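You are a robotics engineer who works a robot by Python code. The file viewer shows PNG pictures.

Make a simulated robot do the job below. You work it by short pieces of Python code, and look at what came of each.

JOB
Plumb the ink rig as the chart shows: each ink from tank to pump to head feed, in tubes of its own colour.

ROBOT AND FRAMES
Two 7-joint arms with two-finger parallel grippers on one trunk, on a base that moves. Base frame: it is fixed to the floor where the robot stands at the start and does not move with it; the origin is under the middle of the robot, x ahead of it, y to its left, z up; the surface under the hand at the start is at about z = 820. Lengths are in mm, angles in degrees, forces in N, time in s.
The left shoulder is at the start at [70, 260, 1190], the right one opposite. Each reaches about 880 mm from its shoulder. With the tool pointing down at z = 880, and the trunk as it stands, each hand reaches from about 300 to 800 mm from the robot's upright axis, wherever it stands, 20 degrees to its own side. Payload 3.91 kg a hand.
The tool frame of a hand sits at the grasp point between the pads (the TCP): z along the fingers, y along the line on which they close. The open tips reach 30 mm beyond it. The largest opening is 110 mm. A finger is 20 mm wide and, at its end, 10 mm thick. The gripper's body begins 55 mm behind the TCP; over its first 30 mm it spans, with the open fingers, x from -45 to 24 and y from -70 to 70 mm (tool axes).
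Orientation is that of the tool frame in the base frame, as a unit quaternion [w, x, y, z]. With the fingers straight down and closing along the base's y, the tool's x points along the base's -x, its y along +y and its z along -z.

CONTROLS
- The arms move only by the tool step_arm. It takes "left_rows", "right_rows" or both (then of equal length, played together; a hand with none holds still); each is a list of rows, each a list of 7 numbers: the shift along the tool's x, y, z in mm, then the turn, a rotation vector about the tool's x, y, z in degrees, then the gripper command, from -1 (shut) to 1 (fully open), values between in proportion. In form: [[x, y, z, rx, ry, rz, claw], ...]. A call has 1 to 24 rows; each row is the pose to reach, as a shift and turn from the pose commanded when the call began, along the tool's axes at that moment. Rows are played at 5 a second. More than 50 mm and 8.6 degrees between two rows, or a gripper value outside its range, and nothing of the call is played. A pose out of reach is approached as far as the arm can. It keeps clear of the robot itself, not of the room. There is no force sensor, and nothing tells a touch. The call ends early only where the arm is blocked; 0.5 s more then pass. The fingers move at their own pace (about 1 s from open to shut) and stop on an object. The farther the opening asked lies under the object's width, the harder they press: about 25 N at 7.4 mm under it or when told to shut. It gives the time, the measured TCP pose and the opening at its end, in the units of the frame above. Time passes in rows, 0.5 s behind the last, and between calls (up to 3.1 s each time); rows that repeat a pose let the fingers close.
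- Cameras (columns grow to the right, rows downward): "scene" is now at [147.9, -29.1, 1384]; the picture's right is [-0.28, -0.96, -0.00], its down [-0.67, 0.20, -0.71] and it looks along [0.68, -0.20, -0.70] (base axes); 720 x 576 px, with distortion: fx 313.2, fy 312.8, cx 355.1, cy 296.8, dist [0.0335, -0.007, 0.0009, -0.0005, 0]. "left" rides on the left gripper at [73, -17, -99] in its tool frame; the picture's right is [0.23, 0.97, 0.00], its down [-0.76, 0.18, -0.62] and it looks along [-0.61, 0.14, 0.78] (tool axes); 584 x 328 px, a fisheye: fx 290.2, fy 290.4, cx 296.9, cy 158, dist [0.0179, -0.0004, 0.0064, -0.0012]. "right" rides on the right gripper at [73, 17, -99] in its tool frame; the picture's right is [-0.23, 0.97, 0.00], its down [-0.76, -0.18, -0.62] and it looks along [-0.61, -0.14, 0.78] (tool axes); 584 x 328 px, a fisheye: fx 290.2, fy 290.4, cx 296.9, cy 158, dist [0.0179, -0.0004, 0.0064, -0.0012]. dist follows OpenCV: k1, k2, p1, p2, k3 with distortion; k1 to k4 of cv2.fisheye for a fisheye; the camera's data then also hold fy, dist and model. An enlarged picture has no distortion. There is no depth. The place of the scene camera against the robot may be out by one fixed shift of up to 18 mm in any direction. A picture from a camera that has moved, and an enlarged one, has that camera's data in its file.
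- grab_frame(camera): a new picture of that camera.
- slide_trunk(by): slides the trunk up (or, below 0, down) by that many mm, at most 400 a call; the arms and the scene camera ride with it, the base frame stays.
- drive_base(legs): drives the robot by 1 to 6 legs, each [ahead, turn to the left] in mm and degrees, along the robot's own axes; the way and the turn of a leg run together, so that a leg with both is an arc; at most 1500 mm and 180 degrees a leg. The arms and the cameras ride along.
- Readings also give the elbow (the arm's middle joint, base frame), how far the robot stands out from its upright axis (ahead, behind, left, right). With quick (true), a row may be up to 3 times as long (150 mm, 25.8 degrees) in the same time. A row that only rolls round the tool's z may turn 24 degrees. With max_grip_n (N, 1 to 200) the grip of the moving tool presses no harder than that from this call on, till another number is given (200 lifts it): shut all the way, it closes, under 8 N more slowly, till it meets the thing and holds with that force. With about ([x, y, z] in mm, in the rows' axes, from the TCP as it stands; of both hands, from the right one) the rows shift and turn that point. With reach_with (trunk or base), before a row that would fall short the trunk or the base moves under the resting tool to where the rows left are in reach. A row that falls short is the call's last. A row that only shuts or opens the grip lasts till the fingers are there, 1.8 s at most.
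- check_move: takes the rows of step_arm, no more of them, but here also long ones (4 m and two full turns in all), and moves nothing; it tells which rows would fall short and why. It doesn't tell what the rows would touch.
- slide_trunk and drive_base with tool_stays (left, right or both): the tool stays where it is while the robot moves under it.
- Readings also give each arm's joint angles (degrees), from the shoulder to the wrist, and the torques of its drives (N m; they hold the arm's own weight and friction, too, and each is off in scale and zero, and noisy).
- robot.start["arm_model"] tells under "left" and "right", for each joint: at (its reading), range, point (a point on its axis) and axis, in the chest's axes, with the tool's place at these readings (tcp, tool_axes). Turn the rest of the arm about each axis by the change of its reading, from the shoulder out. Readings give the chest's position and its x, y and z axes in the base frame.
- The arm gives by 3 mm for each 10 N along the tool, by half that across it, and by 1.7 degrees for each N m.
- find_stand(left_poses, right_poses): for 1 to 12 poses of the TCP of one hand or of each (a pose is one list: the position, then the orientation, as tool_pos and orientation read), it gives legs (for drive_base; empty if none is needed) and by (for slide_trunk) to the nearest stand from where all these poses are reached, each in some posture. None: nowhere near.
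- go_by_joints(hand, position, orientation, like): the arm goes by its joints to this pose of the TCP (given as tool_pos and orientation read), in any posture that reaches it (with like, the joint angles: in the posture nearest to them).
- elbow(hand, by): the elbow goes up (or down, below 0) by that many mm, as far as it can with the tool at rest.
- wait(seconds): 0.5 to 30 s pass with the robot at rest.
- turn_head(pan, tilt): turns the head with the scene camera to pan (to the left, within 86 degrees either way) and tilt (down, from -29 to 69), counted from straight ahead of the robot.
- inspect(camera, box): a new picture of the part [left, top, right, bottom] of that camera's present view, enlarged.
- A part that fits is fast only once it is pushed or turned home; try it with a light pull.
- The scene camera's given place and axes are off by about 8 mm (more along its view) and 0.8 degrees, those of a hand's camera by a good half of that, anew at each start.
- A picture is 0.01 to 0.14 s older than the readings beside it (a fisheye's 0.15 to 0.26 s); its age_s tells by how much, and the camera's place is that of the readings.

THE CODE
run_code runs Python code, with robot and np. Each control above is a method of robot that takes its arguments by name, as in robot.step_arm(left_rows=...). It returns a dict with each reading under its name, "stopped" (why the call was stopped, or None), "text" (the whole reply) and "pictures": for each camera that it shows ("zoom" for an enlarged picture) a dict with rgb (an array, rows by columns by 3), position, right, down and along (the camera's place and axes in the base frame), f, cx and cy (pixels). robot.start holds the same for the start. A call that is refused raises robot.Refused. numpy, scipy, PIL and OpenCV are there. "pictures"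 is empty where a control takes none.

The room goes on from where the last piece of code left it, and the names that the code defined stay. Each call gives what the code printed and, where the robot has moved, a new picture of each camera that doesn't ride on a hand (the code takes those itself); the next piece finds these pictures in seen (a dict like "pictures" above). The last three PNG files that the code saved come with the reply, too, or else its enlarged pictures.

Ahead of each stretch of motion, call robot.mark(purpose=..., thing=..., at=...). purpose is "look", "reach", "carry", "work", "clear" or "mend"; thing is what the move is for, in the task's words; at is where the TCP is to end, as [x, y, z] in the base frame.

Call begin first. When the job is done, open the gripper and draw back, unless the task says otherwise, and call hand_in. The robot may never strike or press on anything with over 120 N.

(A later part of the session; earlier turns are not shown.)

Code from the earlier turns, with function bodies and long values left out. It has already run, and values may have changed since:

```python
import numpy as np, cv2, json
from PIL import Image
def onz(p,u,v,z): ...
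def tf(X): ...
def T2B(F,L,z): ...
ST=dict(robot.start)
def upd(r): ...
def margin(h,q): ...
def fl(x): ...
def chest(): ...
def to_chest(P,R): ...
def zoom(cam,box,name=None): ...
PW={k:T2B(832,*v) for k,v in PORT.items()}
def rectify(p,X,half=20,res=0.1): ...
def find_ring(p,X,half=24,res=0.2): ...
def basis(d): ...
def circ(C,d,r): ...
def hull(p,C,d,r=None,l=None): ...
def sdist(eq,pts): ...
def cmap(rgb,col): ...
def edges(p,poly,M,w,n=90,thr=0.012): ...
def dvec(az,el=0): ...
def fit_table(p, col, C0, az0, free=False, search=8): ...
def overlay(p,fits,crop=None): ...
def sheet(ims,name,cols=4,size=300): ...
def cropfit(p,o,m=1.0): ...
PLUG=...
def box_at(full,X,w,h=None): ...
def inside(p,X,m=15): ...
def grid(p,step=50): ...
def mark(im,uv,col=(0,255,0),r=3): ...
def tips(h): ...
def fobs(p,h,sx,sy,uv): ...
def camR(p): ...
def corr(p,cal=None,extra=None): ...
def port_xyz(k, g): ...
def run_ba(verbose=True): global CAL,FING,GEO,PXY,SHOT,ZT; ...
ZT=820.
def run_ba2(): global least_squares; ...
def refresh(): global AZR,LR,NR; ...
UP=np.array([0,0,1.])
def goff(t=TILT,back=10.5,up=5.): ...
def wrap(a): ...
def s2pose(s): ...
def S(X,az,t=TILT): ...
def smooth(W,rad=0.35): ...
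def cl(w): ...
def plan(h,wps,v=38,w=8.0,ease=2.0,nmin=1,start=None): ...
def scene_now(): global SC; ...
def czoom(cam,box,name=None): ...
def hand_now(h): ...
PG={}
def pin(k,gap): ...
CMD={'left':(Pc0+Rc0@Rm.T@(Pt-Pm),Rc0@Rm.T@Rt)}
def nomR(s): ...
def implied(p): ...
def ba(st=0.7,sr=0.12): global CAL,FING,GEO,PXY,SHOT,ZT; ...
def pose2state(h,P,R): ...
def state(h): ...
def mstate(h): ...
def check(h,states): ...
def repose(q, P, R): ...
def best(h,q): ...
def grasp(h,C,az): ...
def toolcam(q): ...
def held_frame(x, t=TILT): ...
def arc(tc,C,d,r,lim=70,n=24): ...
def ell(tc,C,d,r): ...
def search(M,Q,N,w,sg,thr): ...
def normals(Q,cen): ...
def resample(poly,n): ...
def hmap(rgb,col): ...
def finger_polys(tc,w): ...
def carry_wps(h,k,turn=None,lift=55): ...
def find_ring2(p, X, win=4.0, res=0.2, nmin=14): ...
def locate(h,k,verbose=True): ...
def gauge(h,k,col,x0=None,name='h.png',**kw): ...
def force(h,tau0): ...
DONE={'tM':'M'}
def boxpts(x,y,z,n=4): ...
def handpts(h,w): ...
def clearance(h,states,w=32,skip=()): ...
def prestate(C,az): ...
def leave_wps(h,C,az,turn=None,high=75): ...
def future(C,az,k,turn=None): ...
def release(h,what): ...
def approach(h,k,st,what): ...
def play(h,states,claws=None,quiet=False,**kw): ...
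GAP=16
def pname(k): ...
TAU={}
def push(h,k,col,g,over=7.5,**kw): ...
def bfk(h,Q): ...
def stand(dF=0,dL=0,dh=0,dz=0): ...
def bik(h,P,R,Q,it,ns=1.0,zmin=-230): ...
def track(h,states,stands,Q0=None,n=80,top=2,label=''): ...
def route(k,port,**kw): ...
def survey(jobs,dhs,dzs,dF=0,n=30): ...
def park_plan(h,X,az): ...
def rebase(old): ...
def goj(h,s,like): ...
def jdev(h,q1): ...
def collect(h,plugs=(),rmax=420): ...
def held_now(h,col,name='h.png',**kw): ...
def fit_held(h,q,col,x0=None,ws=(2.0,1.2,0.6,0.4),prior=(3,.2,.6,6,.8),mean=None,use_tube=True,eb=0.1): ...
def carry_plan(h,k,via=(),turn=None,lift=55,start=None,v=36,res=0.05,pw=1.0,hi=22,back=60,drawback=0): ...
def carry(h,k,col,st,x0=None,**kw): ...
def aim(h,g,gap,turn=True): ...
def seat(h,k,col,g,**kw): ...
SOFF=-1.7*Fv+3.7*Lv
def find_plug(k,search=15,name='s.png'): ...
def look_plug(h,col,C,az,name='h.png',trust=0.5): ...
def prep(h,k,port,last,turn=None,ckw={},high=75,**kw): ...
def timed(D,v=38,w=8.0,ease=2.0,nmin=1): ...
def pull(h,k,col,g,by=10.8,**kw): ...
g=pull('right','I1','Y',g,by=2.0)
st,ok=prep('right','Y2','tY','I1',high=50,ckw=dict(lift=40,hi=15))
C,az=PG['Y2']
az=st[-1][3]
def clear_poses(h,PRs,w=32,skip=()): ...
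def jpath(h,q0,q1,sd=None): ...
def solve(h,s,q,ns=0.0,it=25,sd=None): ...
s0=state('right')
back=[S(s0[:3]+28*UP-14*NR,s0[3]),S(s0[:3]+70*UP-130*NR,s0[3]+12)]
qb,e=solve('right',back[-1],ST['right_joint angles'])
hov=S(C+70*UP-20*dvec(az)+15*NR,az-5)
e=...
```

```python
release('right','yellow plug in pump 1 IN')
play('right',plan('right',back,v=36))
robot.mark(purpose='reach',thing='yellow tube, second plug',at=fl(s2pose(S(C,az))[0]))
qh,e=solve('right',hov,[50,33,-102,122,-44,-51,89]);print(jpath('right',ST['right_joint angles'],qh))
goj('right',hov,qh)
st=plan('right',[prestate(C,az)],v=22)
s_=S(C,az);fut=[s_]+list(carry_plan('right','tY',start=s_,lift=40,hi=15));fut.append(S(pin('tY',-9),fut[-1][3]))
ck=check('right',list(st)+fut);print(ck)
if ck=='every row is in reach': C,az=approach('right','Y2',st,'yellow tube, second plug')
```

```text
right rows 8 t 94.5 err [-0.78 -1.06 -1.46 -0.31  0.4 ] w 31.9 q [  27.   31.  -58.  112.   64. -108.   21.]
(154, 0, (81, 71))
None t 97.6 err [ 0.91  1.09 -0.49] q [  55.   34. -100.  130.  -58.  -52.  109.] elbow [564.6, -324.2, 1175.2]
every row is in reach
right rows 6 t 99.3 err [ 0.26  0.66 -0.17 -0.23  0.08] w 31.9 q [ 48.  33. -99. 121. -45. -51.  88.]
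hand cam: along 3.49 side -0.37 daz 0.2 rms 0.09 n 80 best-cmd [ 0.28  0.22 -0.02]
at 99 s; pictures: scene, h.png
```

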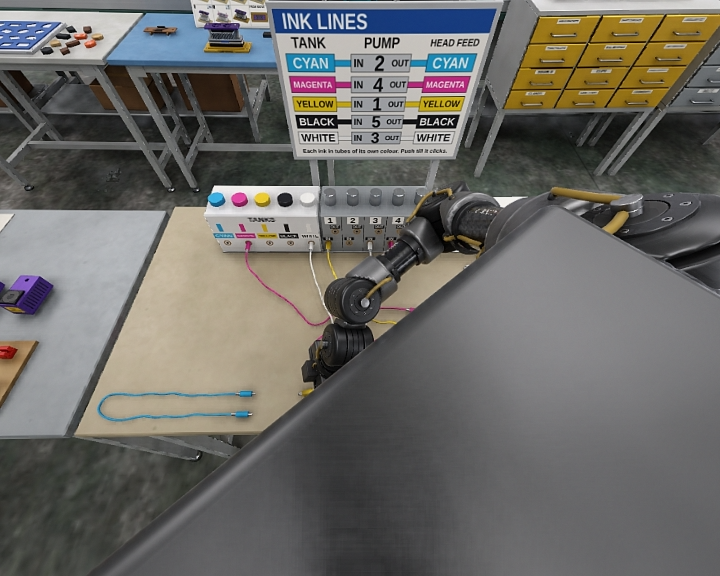

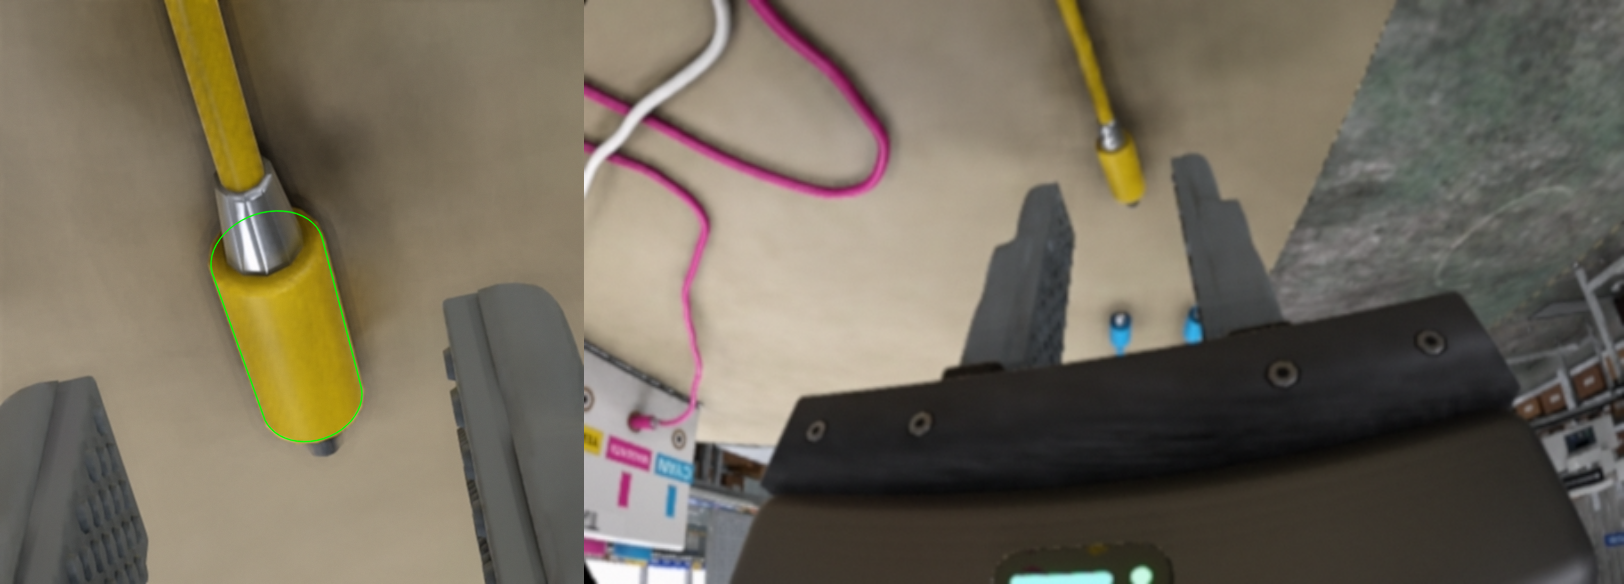

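```python
grasp('right',C,az)
o=held_now('right','Y','a.png')
g=carry('right','tY','Y',carry_plan('right','tY',lift=40,v=26,hi=15),o['x'])
```

```text
right rows 7 t 101.1 err [-0.46 -0.11  1.11 -0.32  0.07] w 10.9 q [ 45.  32. -99. 116. -40. -50.  81.]
held [-0.08 -0.    0.42  0.34 -0.01] (64, 40, 20) rms 0.038
20 {'fing-rig': (21.1, 19), 'fing-table': (7.4, 0), 'fing-plug': (36.6, 19), 'body-rig': (22.1, 19), 'body-table': (78.8, 0), 'body-plug': (74.6, 19)}
right rows 20 t 105.8 err [ 0.9  -0.7  -0.79  0.19 -0.14] w 10.9 q [ 65.   6. -79.  30. -56. -38. 141.]
rings [('tC', 144), ('tM', 60), ('tY', 57), ('tK', 144), ('tW', 98), ('I1', 89)] res 0.7 seen-cmd [-0.79 -0.86 -1.02] [0.11 0.08 0.21]
held [-0.51 -0.06  0.43 -0.18  0.07] (50, 40, 11) rms 0.044 | shoulder [-17.35  -0.78  -0.68] tip [-8.35 -0.74 -0.72] yaw 0.3 pitch -0.3
at 106 s; pictures: scene, a.png, h.png
```

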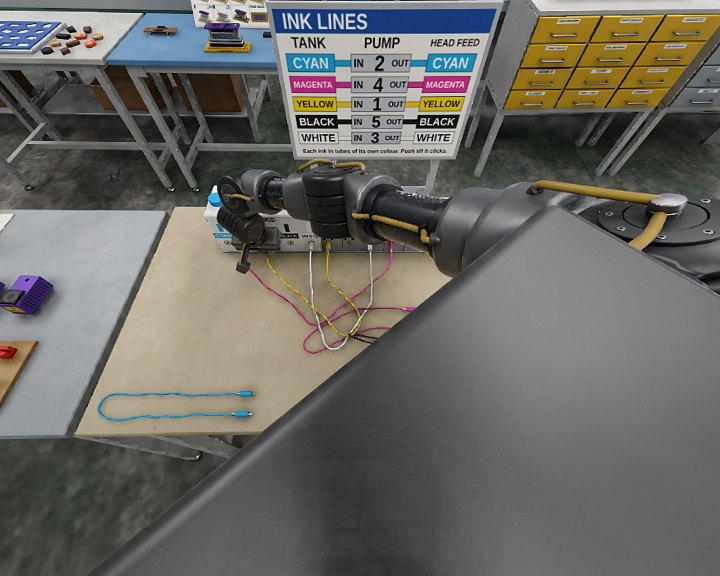

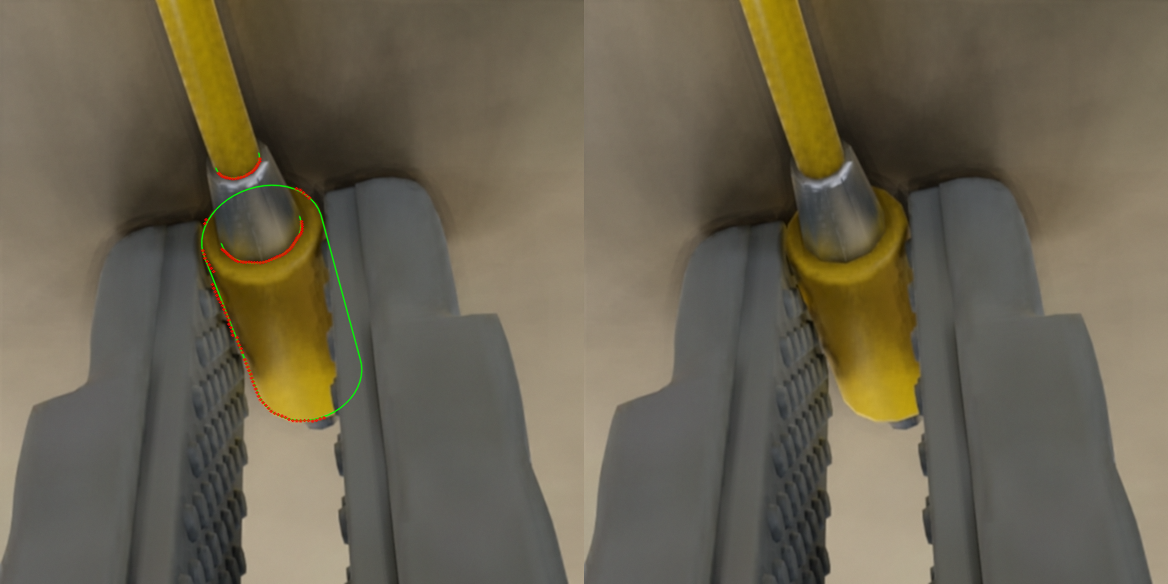

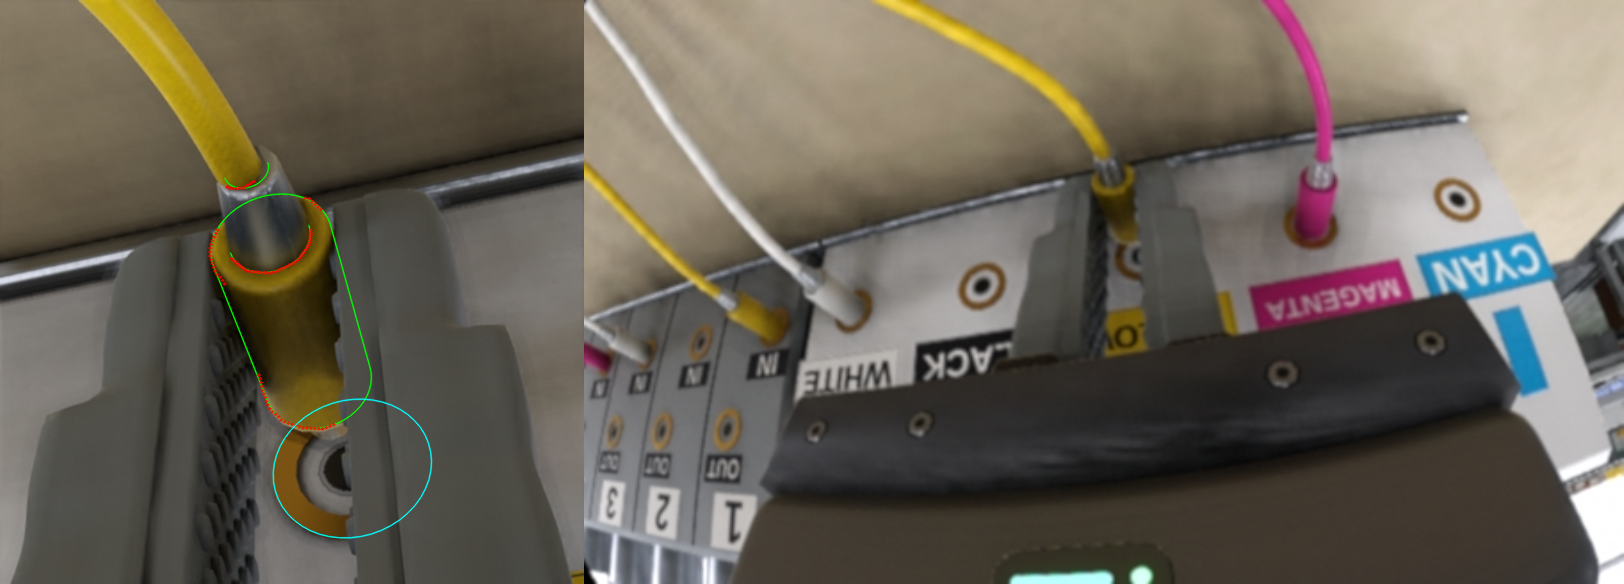

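```python
g=seat('right','tY','Y',g)
czoom('scene',[280,270,430,380],'a.png')
```

```text
right rows 6 t 107.7 err [-7.6   0.27 -0.67  0.1  -0.85] w 10.9 q [ 66.  -0. -75.  12. -51. -33. 128.]
rings [('tC', 144), ('tM', 62), ('tK', 144)] res 0.9 seen-cmd [-8.37 -0.68 -0.71] [0.14 0.46 0.15]
held [-0.56 -0.09  0.4   1.09 -0.12] (47, 40, 20) rms 0.033 | shoulder [-0.3  -0.01  0.45] tip [ 8.7  -0.01  0.54] yaw 0.0 pitch 0.6
force [13.09  2.59  0.76]
right rows 3 t 108.6 err [ 3.66  0.73 -0.5  -0.17  0.34] w 10.9 q [ 66.   3. -79.  21. -53. -35. 135.]
rings [('tC', 144), ('tM', 60), ('tK', 144), ('tW', 98), ('I1', 84)] res 0.7 seen-cmd [ 2.17 -0.64 -0.75] [ 0.04 -0.17 -0.06]
held [-0.55 -0.09  0.45  0.07 -0.21] (47, 40, 20) rms 0.037 | shoulder [-0.26 -0.03  0.51] tip [ 8.74 -0.07  0.54] yaw -0.3 pitch 0.2
force [-4.07  1.67 -2.26]
HOLDS tY
at 109 s; pictures: scene, h.png, a.png
```

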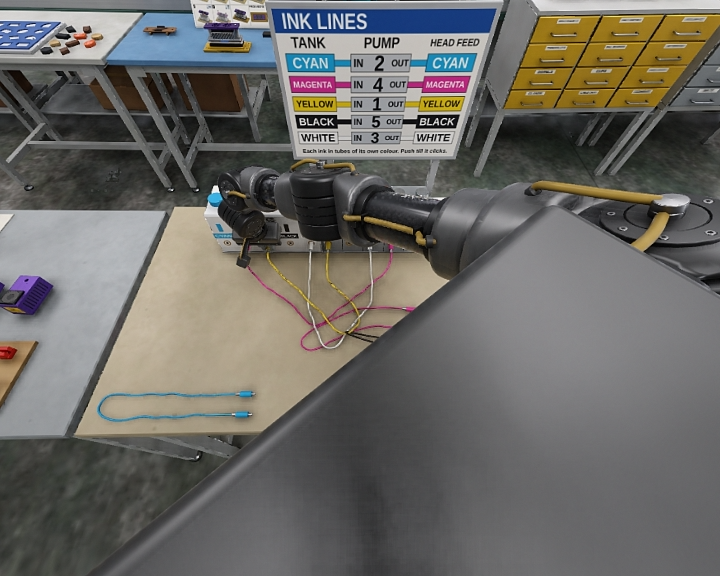

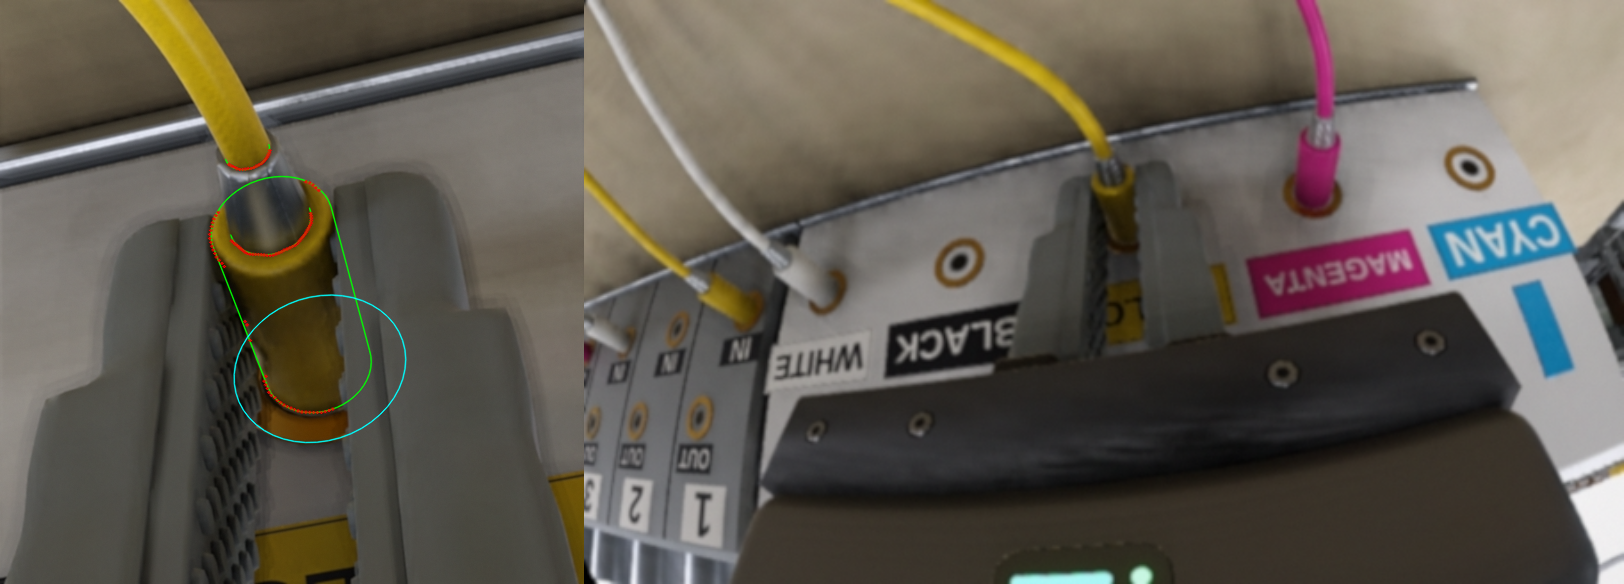

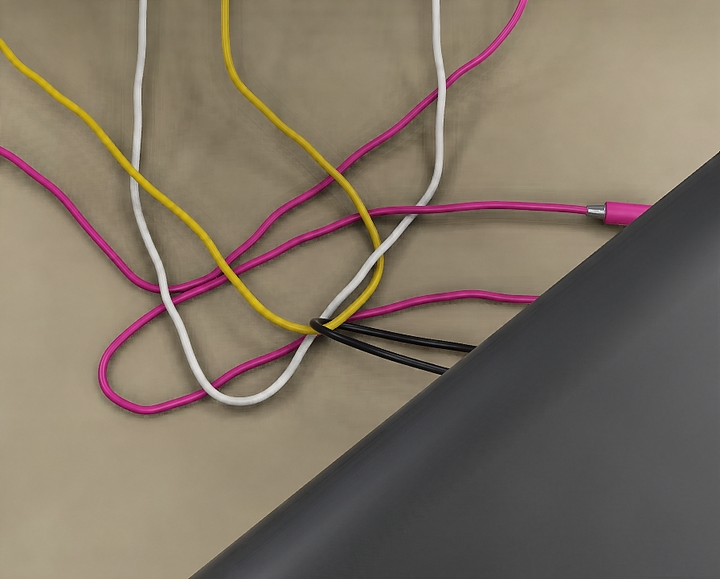

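```python
st=park_plan('right',T2B(640,-50,1000),AZR+39+50);ck=check('right',st);print(len(st),ck,clearance('right',st,skip=['tY']))
assert ck=='every row is in reach'
release('right','yellow plug in the yellow tank port')
robot.mark(purpose='clear',thing='yellow plug in the yellow tank port',at=fl(s2pose(st[-1])[0]))
play('right',st)
C,az=PG['C1']
robot.mark(purpose='reach',thing='cyan tube, first plug',at=fl(s2pose(S(C,az))[0]))
old=chest()
r=upd(robot.drive_base(legs=[[0,-42]]));print(r['stopped'],ST['robot x, y, heading'])
r=upd(robot.turn_head(pan=0,tilt=58));rebase(old);print(ST['chest position'],ST['chest axes'])
```

```text
16 every row is in reach {'fing-rig': (11.9, 0), 'fing-table': (50.3, 0), 'fing-plug': (27.7, 0), 'body-rig': (12.9, 0), 'body-table': (121.6, 0), 'body-plug': (80.6, 0)}
right rows 16 t 113.1 err [-0.18  0.51 -0.09  0.    0.13] w 32.0 q [ 63.  85. -86. 128. -49. -12.  76.]
None [102.2, -18.6, -21.3]
left ridden vs read [-0.45  0.51 -1.66] [-0.07  0.19 -0.1 ]
right ridden vs read [-0.79 -0.12  1.07] [ 0.06  0.18 -0.14]
[101.3, -17.2, 1372.4] [[0.9311, -0.3649, -0.0001], [0.3649, 0.9311, 0.0001], [0.0001, -0.0002, 1.0]]
at 117 s; pictures: scene
```

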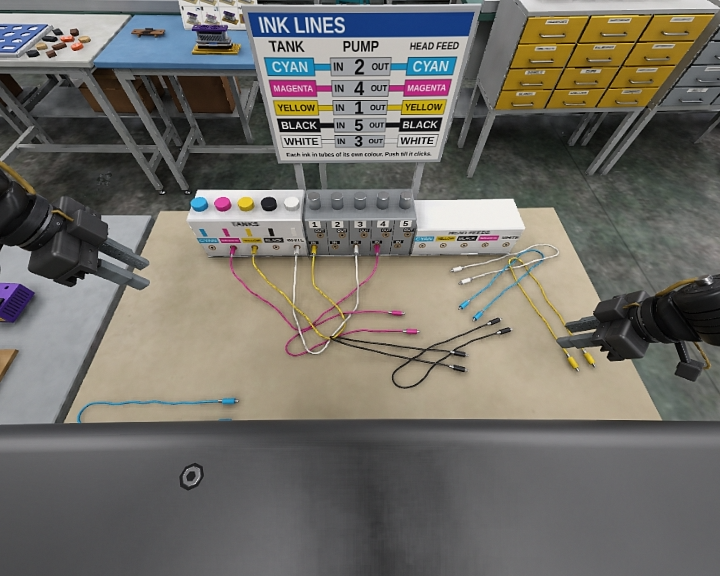

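```python
def scene_fix(refs=('C1',)):
    global SOFF
    SOFF=np.zeros(3);Sn=scene_now();D=[]
    for k in refs:
        C,az=PG[k];p=czoom('scene',box_at(Sn,C,120,96));o=fit_table(p,PLUG[k][0],C,az,search=10);D.append(C-o['C']);print(k,'offset',tf(C-o['C']))
    SOFF=np.mean(D,0)
scene_fix(('C1','W3','C4'))
Sn=scene_now()
for k,(u,v),a_ in [('K1',(460,353),-100),('K2',(459,369),-105),('K3',(495,321),-65),('K4',(505,330),-70),('M3',(397,313),-92),('M4',(411,331),-90)]:
    PG[k]=(onz(Sn,u,v,ZT+6),AZR+a_);find_plug(k)
czoom('scene',[380,305,520,400],'a.png');czoom('scene',[275,290,425,370],'b.png');czoom('scene',[440,230,580,330],'s.png')
```

```text
C1 offset [-1.62 -2.13  0.  ]
W3 offset [-1.34 -2.31  0.  ]
C4 offset [-1.41 -2.08  0.  ]
K1 scene [ 499.24 -242.26  824.77] az -103.1 moved 2.8 rms 0.04 n 78
K2 scene [ 462.03 -233.4   824.77] az -104.6 moved 2.0 rms 0.07 n 79
K3 scene [ 586.1  -350.63  824.77] az -68.8 moved 2.2 rms 0.16 n 82
K4 scene [ 558.51 -369.03  824.77] az -74.2 moved 3.6 rms 0.06 n 84
M3 scene [ 615.33 -100.01  824.77] az -96.1 moved 2.2 rms 0.10 n 90
M4 scene [ 560.92 -132.6   824.77] az -93.6 moved 4.3 rms 0.09 n 86
at 117 s; pictures: a.png, b.png, s.png
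```

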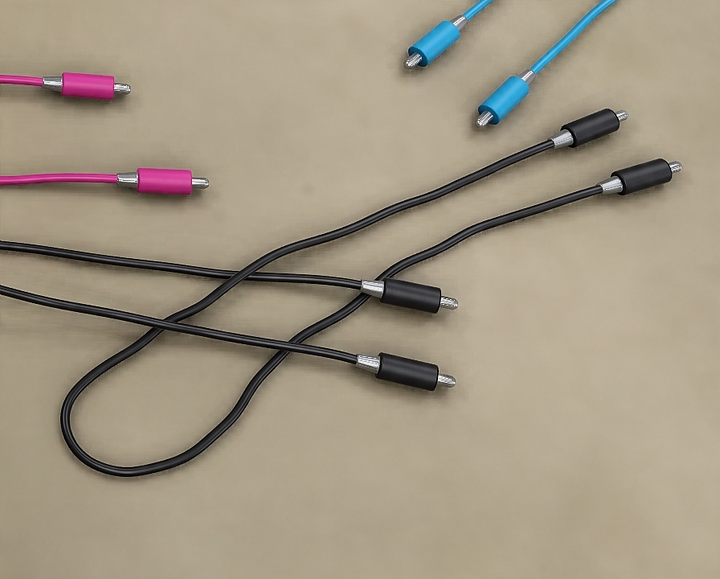

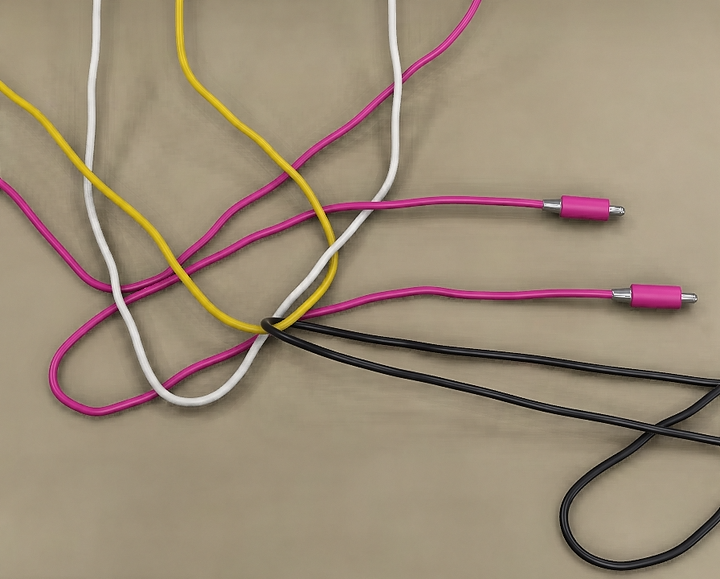

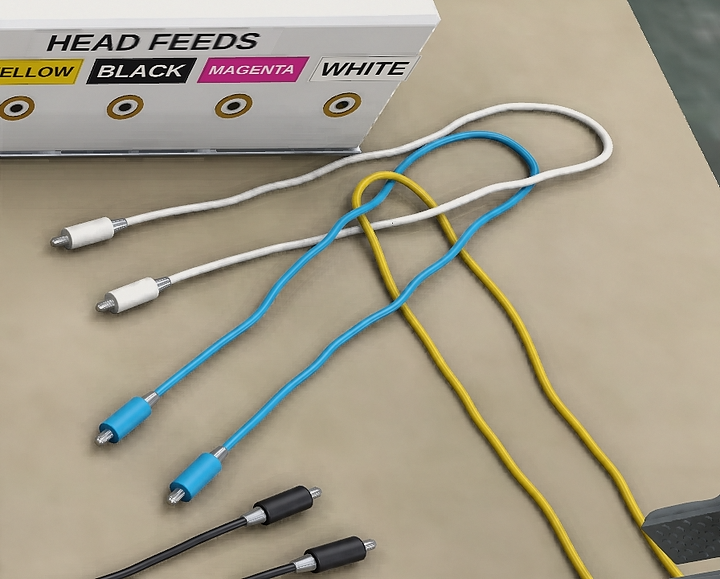

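```python
def prep_free(h,k,port,turn=None,ckw={},high=70,**kw):
    C,az=PG[k];s0=state(h);az=s0[3]+(wrap(az-s0[3]) if turn is None else turn+wrap(az-s0[3]-turn))
    st=plan(h,[S(C+high*UP-20*dvec(az),az),prestate(C,az)],**kw)
    s0=S(C,az);fut=[s0]+list(carry_plan(h,port,start=s0,**ckw));fut.append(S(pin(port,-9),fut[-1][3]))
    print(len(st),clearance(h,st));a_=check(h,st);b_=check(h,list(st[1::3])+[st[-1]]+fut[:1]+fut[1:-1:2]+fut[-1:]);print(a_,'|',b_)
    return st,a_==b_=='every row is in reach'
st,ok=prep_free('left','C1','tC',ckw=dict(lift=45,hi=15))
if ok: C,az=approach('left','C1',st,'cyan tube, first plug')
```

```text
12 {'fing-rig': (296.3, 0), 'fing-table': (25.0, 11), 'fing-plug': (317.5, 4), 'body-rig': (302.9, 3), 'body-table': (96.4, 11), 'body-plug': (307.3, 11)}
every row is in reach | every row is in reach
left rows 12 t 119.8 err [-1.3  -0.76 -0.22  0.23  0.04] w 31.8 q [  61.   64. -117.  119.  -28.  -17.   37.]
hand cam: along -0.15 side 0.50 daz -0.1 rms 0.15 n 80 best-cmd [-1.13 -0.58 -0.13]
at 120 s; pictures: scene, h.png
```

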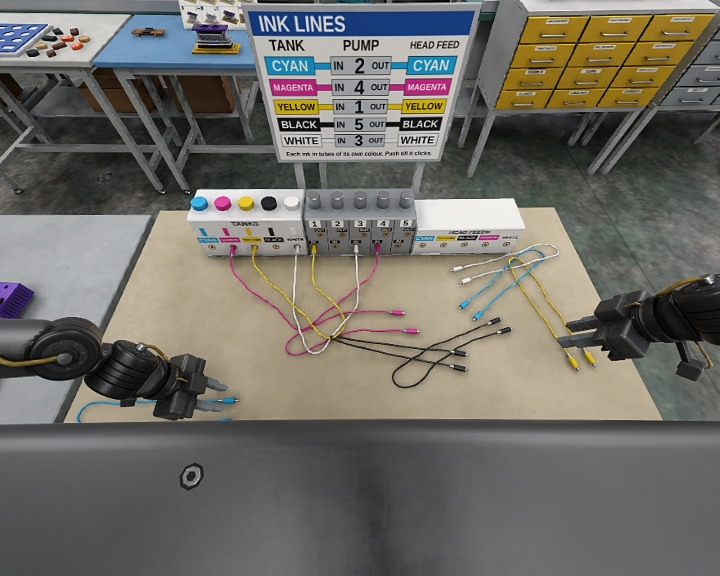

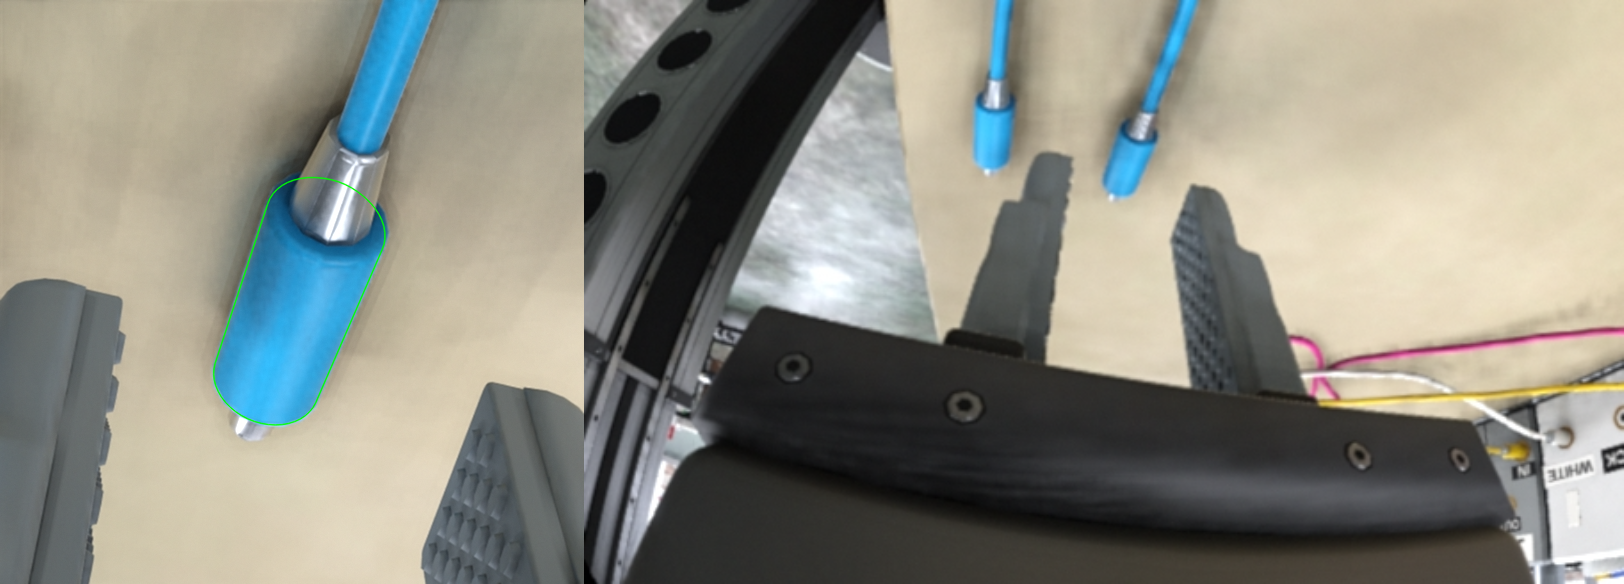

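```python
def do_plug(h,col,port,C,az,auto=True,**ckw):
    grasp(h,C,az);o=held_now(h,col,'a.png')
    assert abs(o['x'][0])<4 and abs(o['x'][3])<6 and o['rms']<0.12
    g=carry(h,port,col,carry_plan(h,port,**ckw),o['x'])
    if auto and np.hypot(*g['tip'][1:])<3.2 and np.abs(g['x']-o['x']).max()<2.5 and g['sh'][0]<-11.5:
        Image.open('h.png').save('b.png');g=seat(h,port,col,g)
    return g
g=do_plug('left','C','tC',C,az,lift=45,hi=15,v=34)
```

```text
left rows 7 t 121.7 err [ 0.24 -0.69  0.46  0.15  0.04] w 11.2 q [  58.   61. -117.  115.  -26.  -17.   36.]
held [-0.73 -0.05  0.62  1.01 -0.5 ] (69, 33, 8) rms 0.043
17 {'fing-rig': (21.1, 16), 'fing-table': (9.2, 0), 'fing-plug': (36.6, 16), 'body-rig': (22.1, 16), 'body-table': (80.6, 0), 'body-plug': (74.6, 16)}
left rows 17 t 125.4 err [ 0.14 -1.25  0.75 -0.07  0.01] w 11.4 q [ 68.  37. -99.  56. -40. -10. 108.]
rings [('tC', 56), ('tM', 62), ('tY', 106), ('tK', 144)] res 0.8 seen-cmd [-0.8  -2.54 -0.1 ] [-0.21  0.09 -0.18]
held [-0.74 -0.13  0.52  1.03 -0.6 ] (64, 40, 6) rms 0.057 | shoulder [-17.55  -2.99   0.65] tip [-8.55 -3.11  0.81] yaw -0.8 pitch 1.0
at 125 s; pictures: scene, a.png, h.png
```

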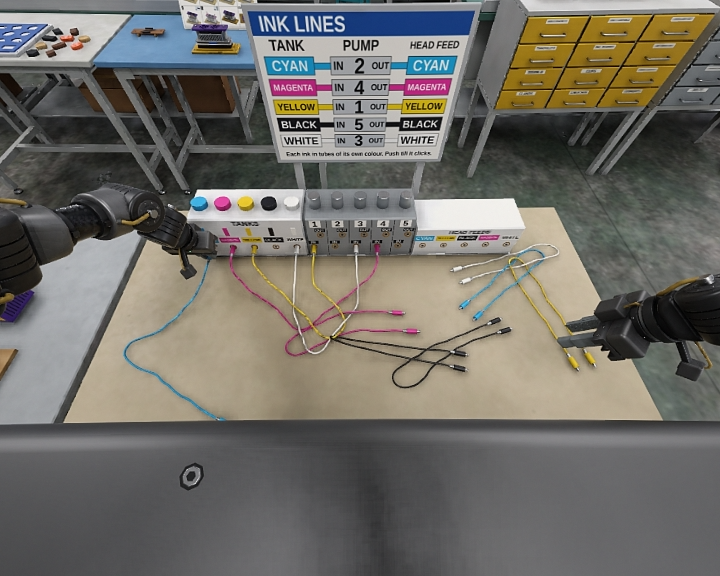

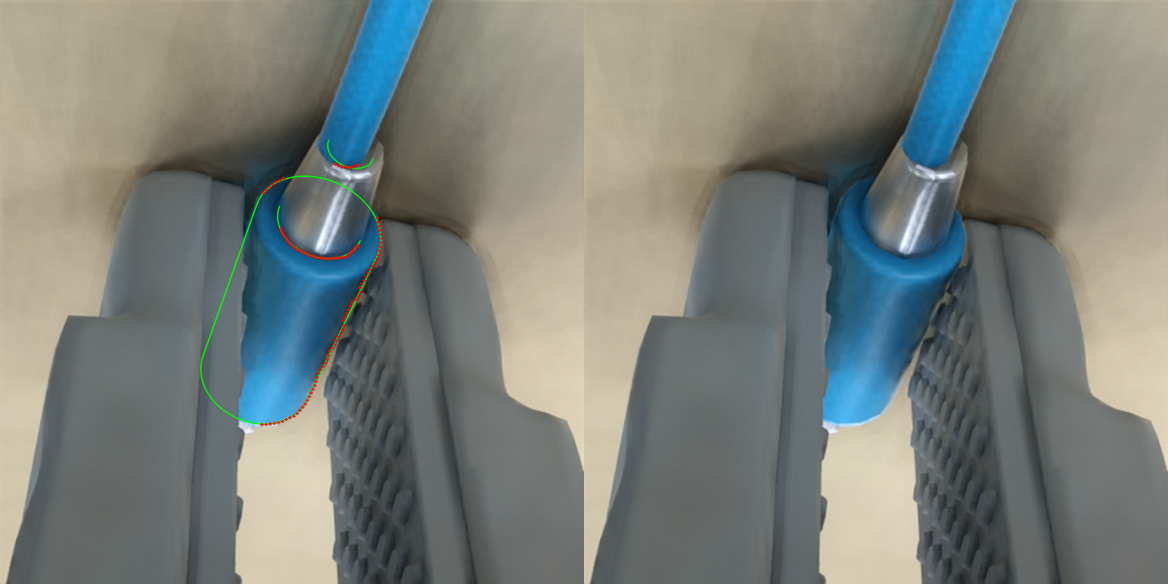

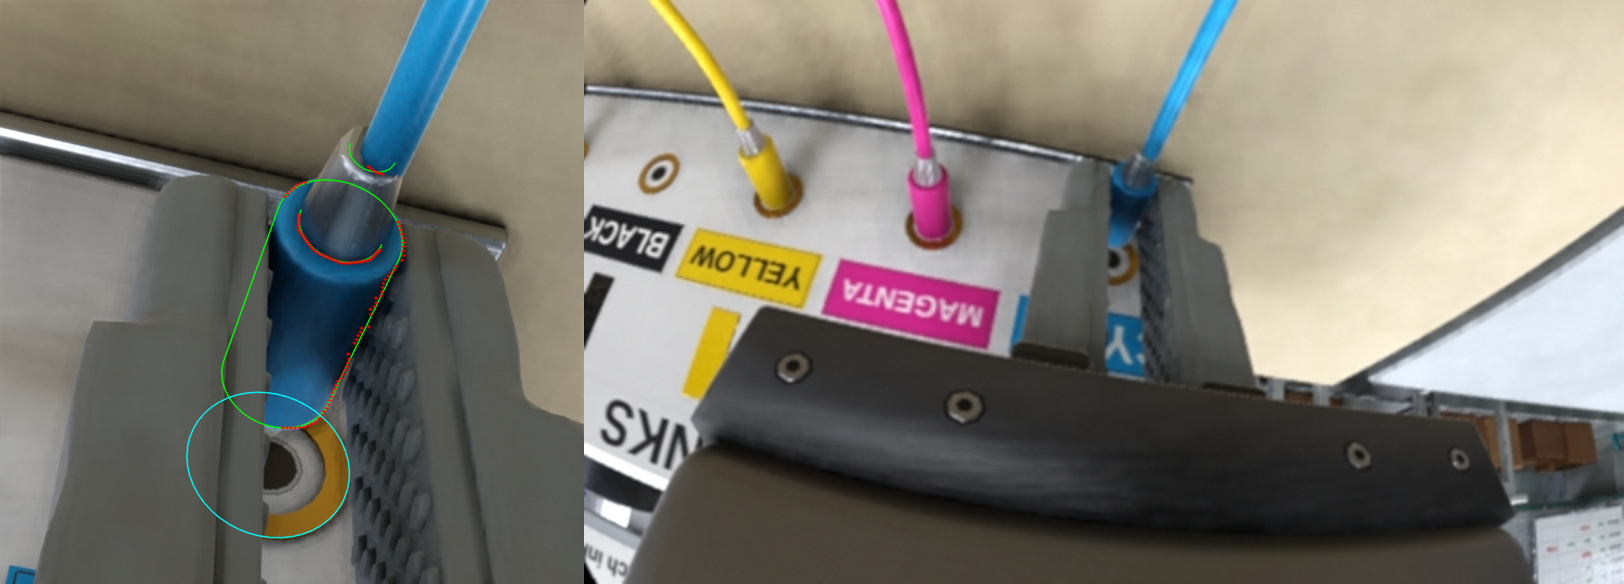

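```python
g['tip'][1]+=0.4;g['tip'][2]-=0.3
g=seat('left','tC','C',g)
czoom('scene',[180,380,260,440],'a.png')
```

```text
left rows 7 t 127.2 err [-5.65 -0.77  1.37 -0.26 -0.84] w 11.2 q [  69.   32. -100.   45.  -41.   -4.  105.]
rings [('tM', 62), ('tY', 107)] res 0.4 seen-cmd [-6.53 -2.34 -0.07] [ 0.13  0.45 -0.37]
held [-0.98 -0.04  0.6   0.34 -0.06] (56, 40, 20) rms 0.041 | shoulder [ 1.33  0.14 -0.11] tip [10.33  0.07 -0.13] yaw -0.4 pitch -0.1
force [13.04  3.31 -0.6 ]
left rows 3 t 128.0 err [ 4.69 -1.91  0.56 -0.19  0.47] w 11.2 q [  69.   34. -101.   50.  -39.   -6.  107.]
rings [('tM', 60), ('tY', 105), ('tK', 144)] res 1.1 seen-cmd [ 2.56 -1.86  0.25] [-0.06 -0.2  -0.06]
held [-0.87 -0.08  0.55  0.87 -0.19] (61, 40, 20) rms 0.044 | shoulder [0.02 0.71 0.58] tip [9.02 0.67 0.75] yaw -0.3 pitch 1.1
force [-4.37  0.56  0.69]
HOLDS tC
at 128 s; pictures: scene, h.png, a.png
```

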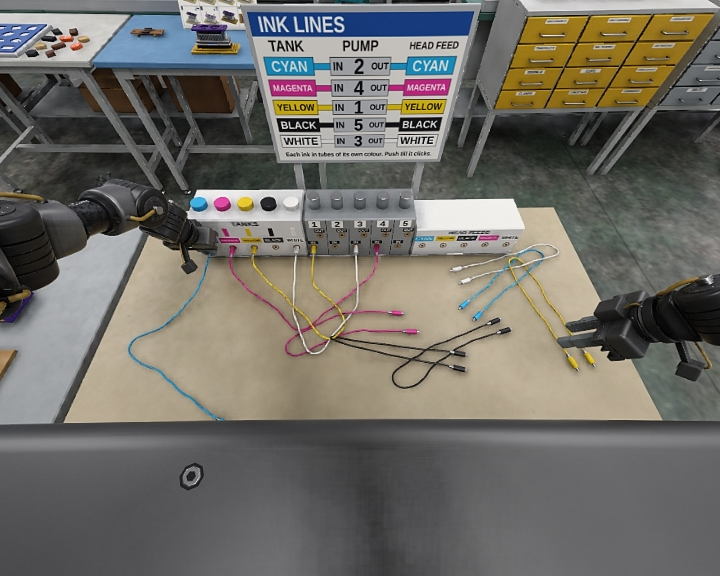

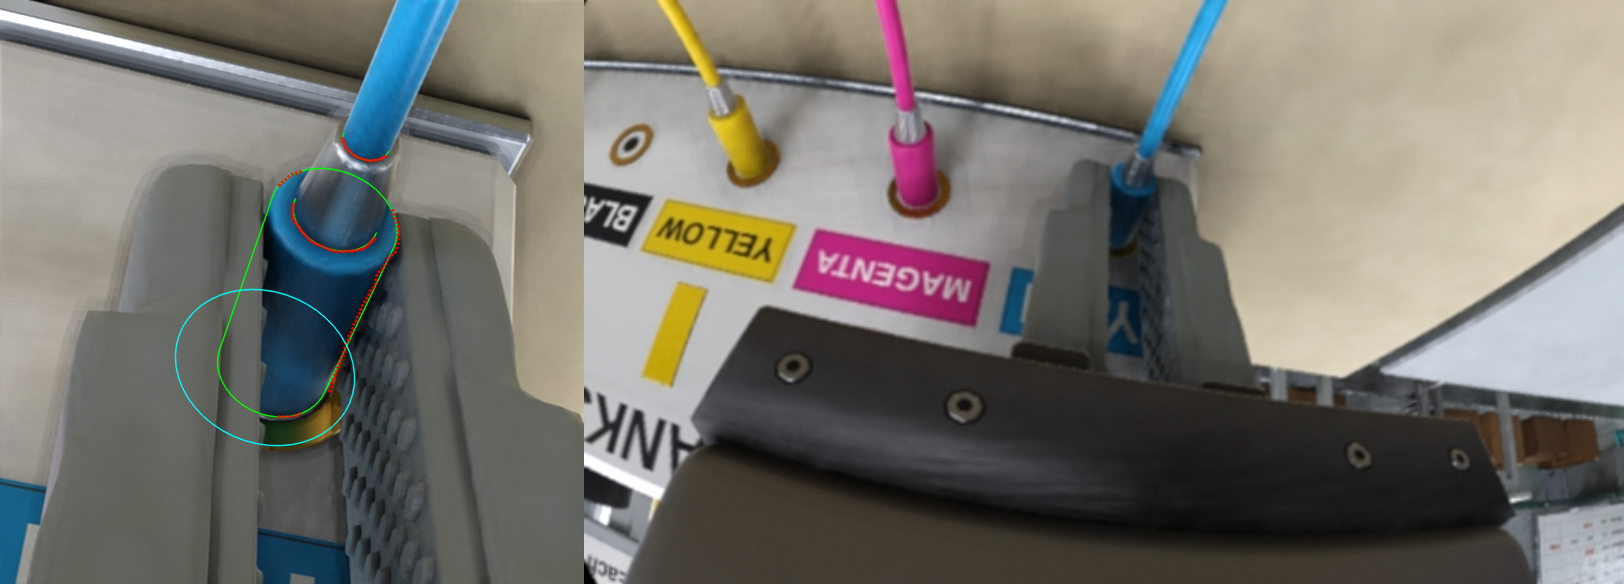

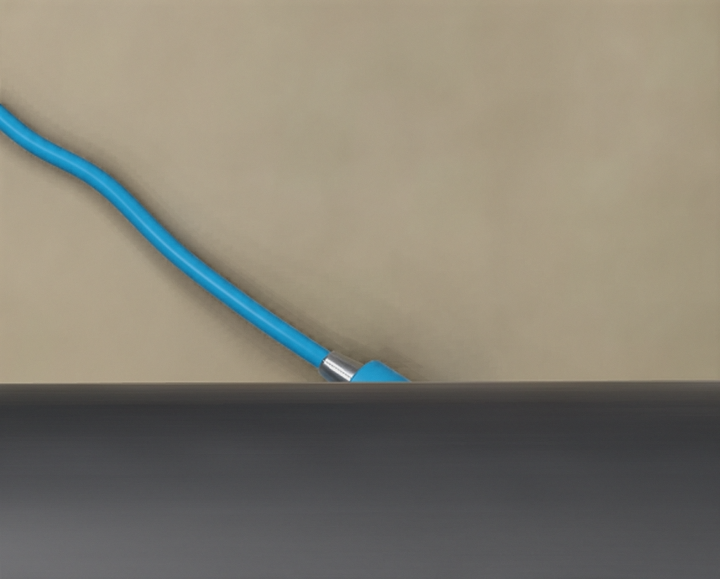

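```python
p=czoom('scene',[180,380,260,440])
A1=onz(p,280,336,ZT+5);A2=onz(p,324,363,ZT+6);A3=onz(p,357,379,ZT+6)
d=(A3-A1)[:2];az=np.degrees(np.arctan2(d[1],d[0]))+2;C=A2+23*dvec(az)+SOFF;C[2]=ZT+6;print(tf(C),az-AZR);PG['C2']=(C,az)
st,ok=prep('left','C2','I2','tC',high=60,ckw=dict(lift=60,hi=25,via=[T2B(600,260,905)]))
if ok:
    release('left','cyan plug in the cyan tank port')
    C,az=approach('left','C2',st,'cyan tube, second plug')
```

```text
[353.8  297.19 824.77] -114.2253946101062
20 {'fing-rig': (11.0, 0), 'fing-table': (25.0, 19), 'fing-plug': (30.8, 0), 'body-rig': (12.0, 0), 'body-table': (96.4, 19), 'body-plug': (77.7, 0)}
every row is in reach | every row is in reach
left rows 20 t 133.7 err [ 0.9  -0.18 -0.44 -0.01 -0.21] w 32.0 q [  62.   61. -118.  119.  -36.  -14.   20.]
hand cam: along 0.66 side -3.32 daz -5.0 rms 0.18 n 80 best-cmd [-0.47 -0.64 -0.17]
at 134 s; pictures: scene, h.png
```

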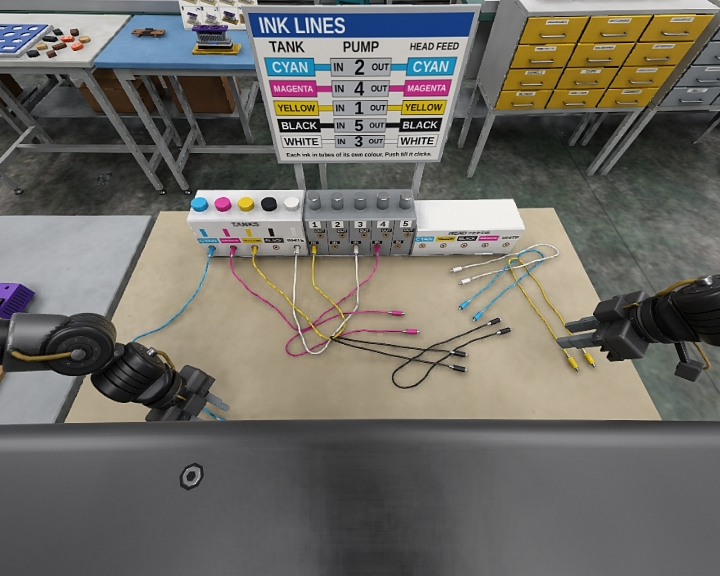

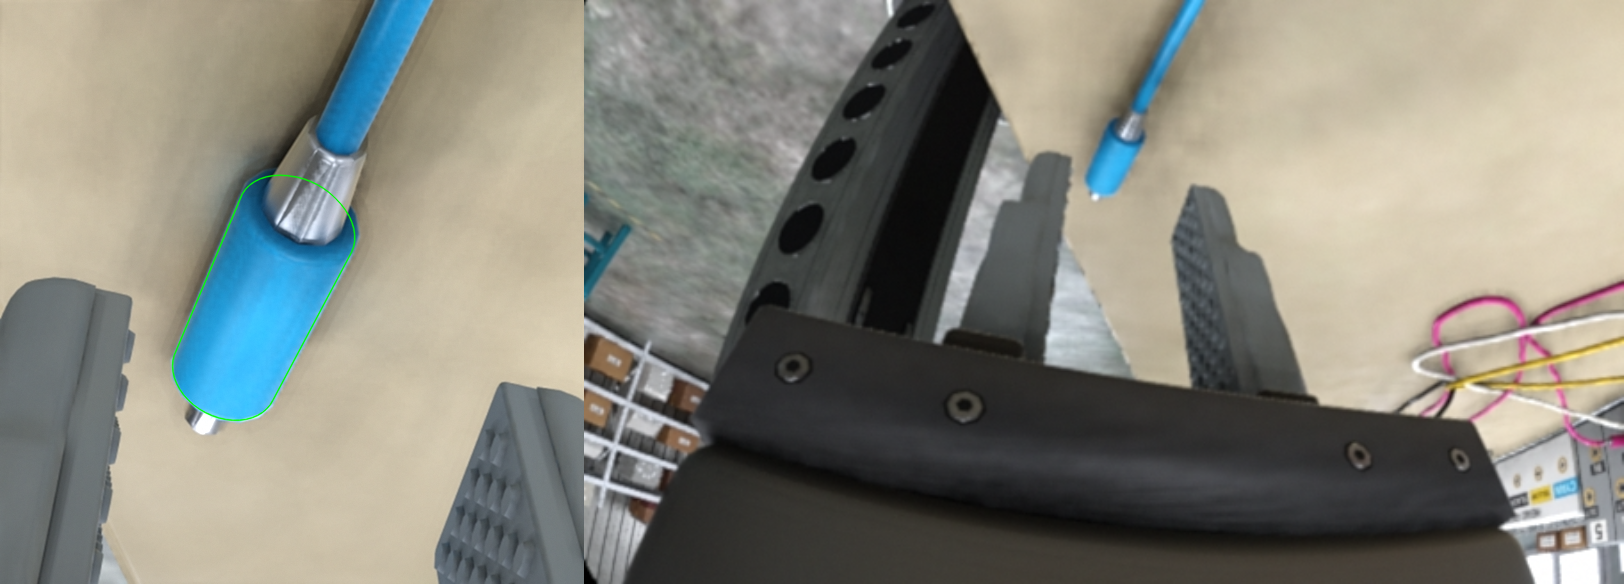

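```python
az-=1.5
BIAS={'left':1.6*LR+0.3*UP,'right':0.4*LR+0.5*UP,None:np.zeros(3)}
def carry_plan(h,k,via=(),turn=None,lift=55,start=None,v=36,res=0.05,pw=1.0,hi=22,back=60,drawback=0):
    s0=state(h) if start is None else start;az1=s0[3]+(wrap(AZR-s0[3]) if turn is None else turn+wrap(AZR-s0[3]-turn))
    pts=[s0[:3]+lift*UP-drawback*dvec(s0[3])]+[np.array(x) for x in via]+[pin(k,GAP+back)+UP*hi]
    if len(pts)==2: pts.insert(1,(pts[0]+pts[1])/2)
    d=np.r_[0,np.cumsum([np.linalg.norm(b_-a_) for a_,b_ in zip(pts[:-1],pts[1:])])];d=(d/d[-1])**pw*(1-res)
    return plan(h,[S(x,s0[3]+u*(az1-s0[3])) for x,u in zip(pts,d)]+[S(pin(k,GAP)+BIAS[h],az1)],v=v,start=s0)
g=do_plug('left','C','I2',C,az,lift=60,hi=30,v=34,via=[T2B(600,250,960)])
```

```text
left rows 7 t 136.4 err [0.94 0.89 0.05 0.09 0.01] w 11.0 q [  60.   58. -119.  115.  -36.  -14.   15.]
held [-0.91 -0.04  0.57  0.8   0.04] (69, 34, 16) rms 0.047
21 {'fing-rig': (21.1, 20), 'fing-table': (9.5, 0), 'fing-plug': (35.3, 20), 'body-rig': (22.1, 20), 'body-table': (80.8, 0), 'body-plug': (74.7, 20)}
left rows 21 t 140.9 err [ 0.42 -0.7   0.37  0.06  0.1 ] w 11.0 q [ 68.  -2. -98.  42. -50. -24. 129.]
rings [('tK', 144), ('tW', 98), ('I1', 106), ('I2', 40), ('I3', 98), ('I4', 64), ('O4', 144), ('I5', 144)] res 0.8 seen-cmd [-1.11 -1.08 -0.91] [-0.08 -0.   -0.13]
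held [-1.02 -0.11  0.55  1.03 -0.2 ] (61, 40, 17) rms 0.068 | shoulder [-18.12   0.27   0.19] tip [-9.12  0.21  0.35] yaw -0.3 pitch 1.1
left rows 6 t 142.4 err [-7.32 -0.89  0.51 -0.26 -0.84] w 11.0 q [ 68.  -8. -98.  26. -49. -17. 121.]
rings [('tK', 144), ('I1', 106), ('O2', 34), ('I3', 100), ('O3', 62), ('I4', 64), ('O4', 144)] res 0.5 seen-cmd [-7.14 -1.23 -0.68] [ 0.07  0.41 -0.17]
held [-1.06 -0.2   0.17  0.42 -0.26] (59, 40, 20) rms 0.051 | shoulder [ 1.23 -0.21 -0.65] tip [10.23 -0.28 -0.65] yaw -0.4 pitch 0.0
force [16.08 -0.45 -5.28]
left rows 3 t 143.4 err [ 3.51 -0.77  0.3  -0.19  0.47] w 11.0 q [ 68.  -4. -98.  34. -49. -21. 124.]
rings [('tK', 144), ('tW', 98), ('I1', 105), ('O2', 34), ('I3', 98), ('O3', 62), ('I4', 62), ('O4', 144), ('I5', 144)] res 0.9 seen-cmd [ 3.22 -1.15 -0.88] [-0.23 -0.13 -0.21]
held [-0.65 -0.22  0.19  0.84 -0.46] (54, 40, 20) rms 0.048 | shoulder [ 1.48 -0.26 -0.46] tip [10.48 -0.36 -0.29] yaw -0.7 pitch 1.0
force [-3.24  0.84 -3.79]
HOLDS I2
at 143 s; pictures: scene, a.png, b.png, h.png
```

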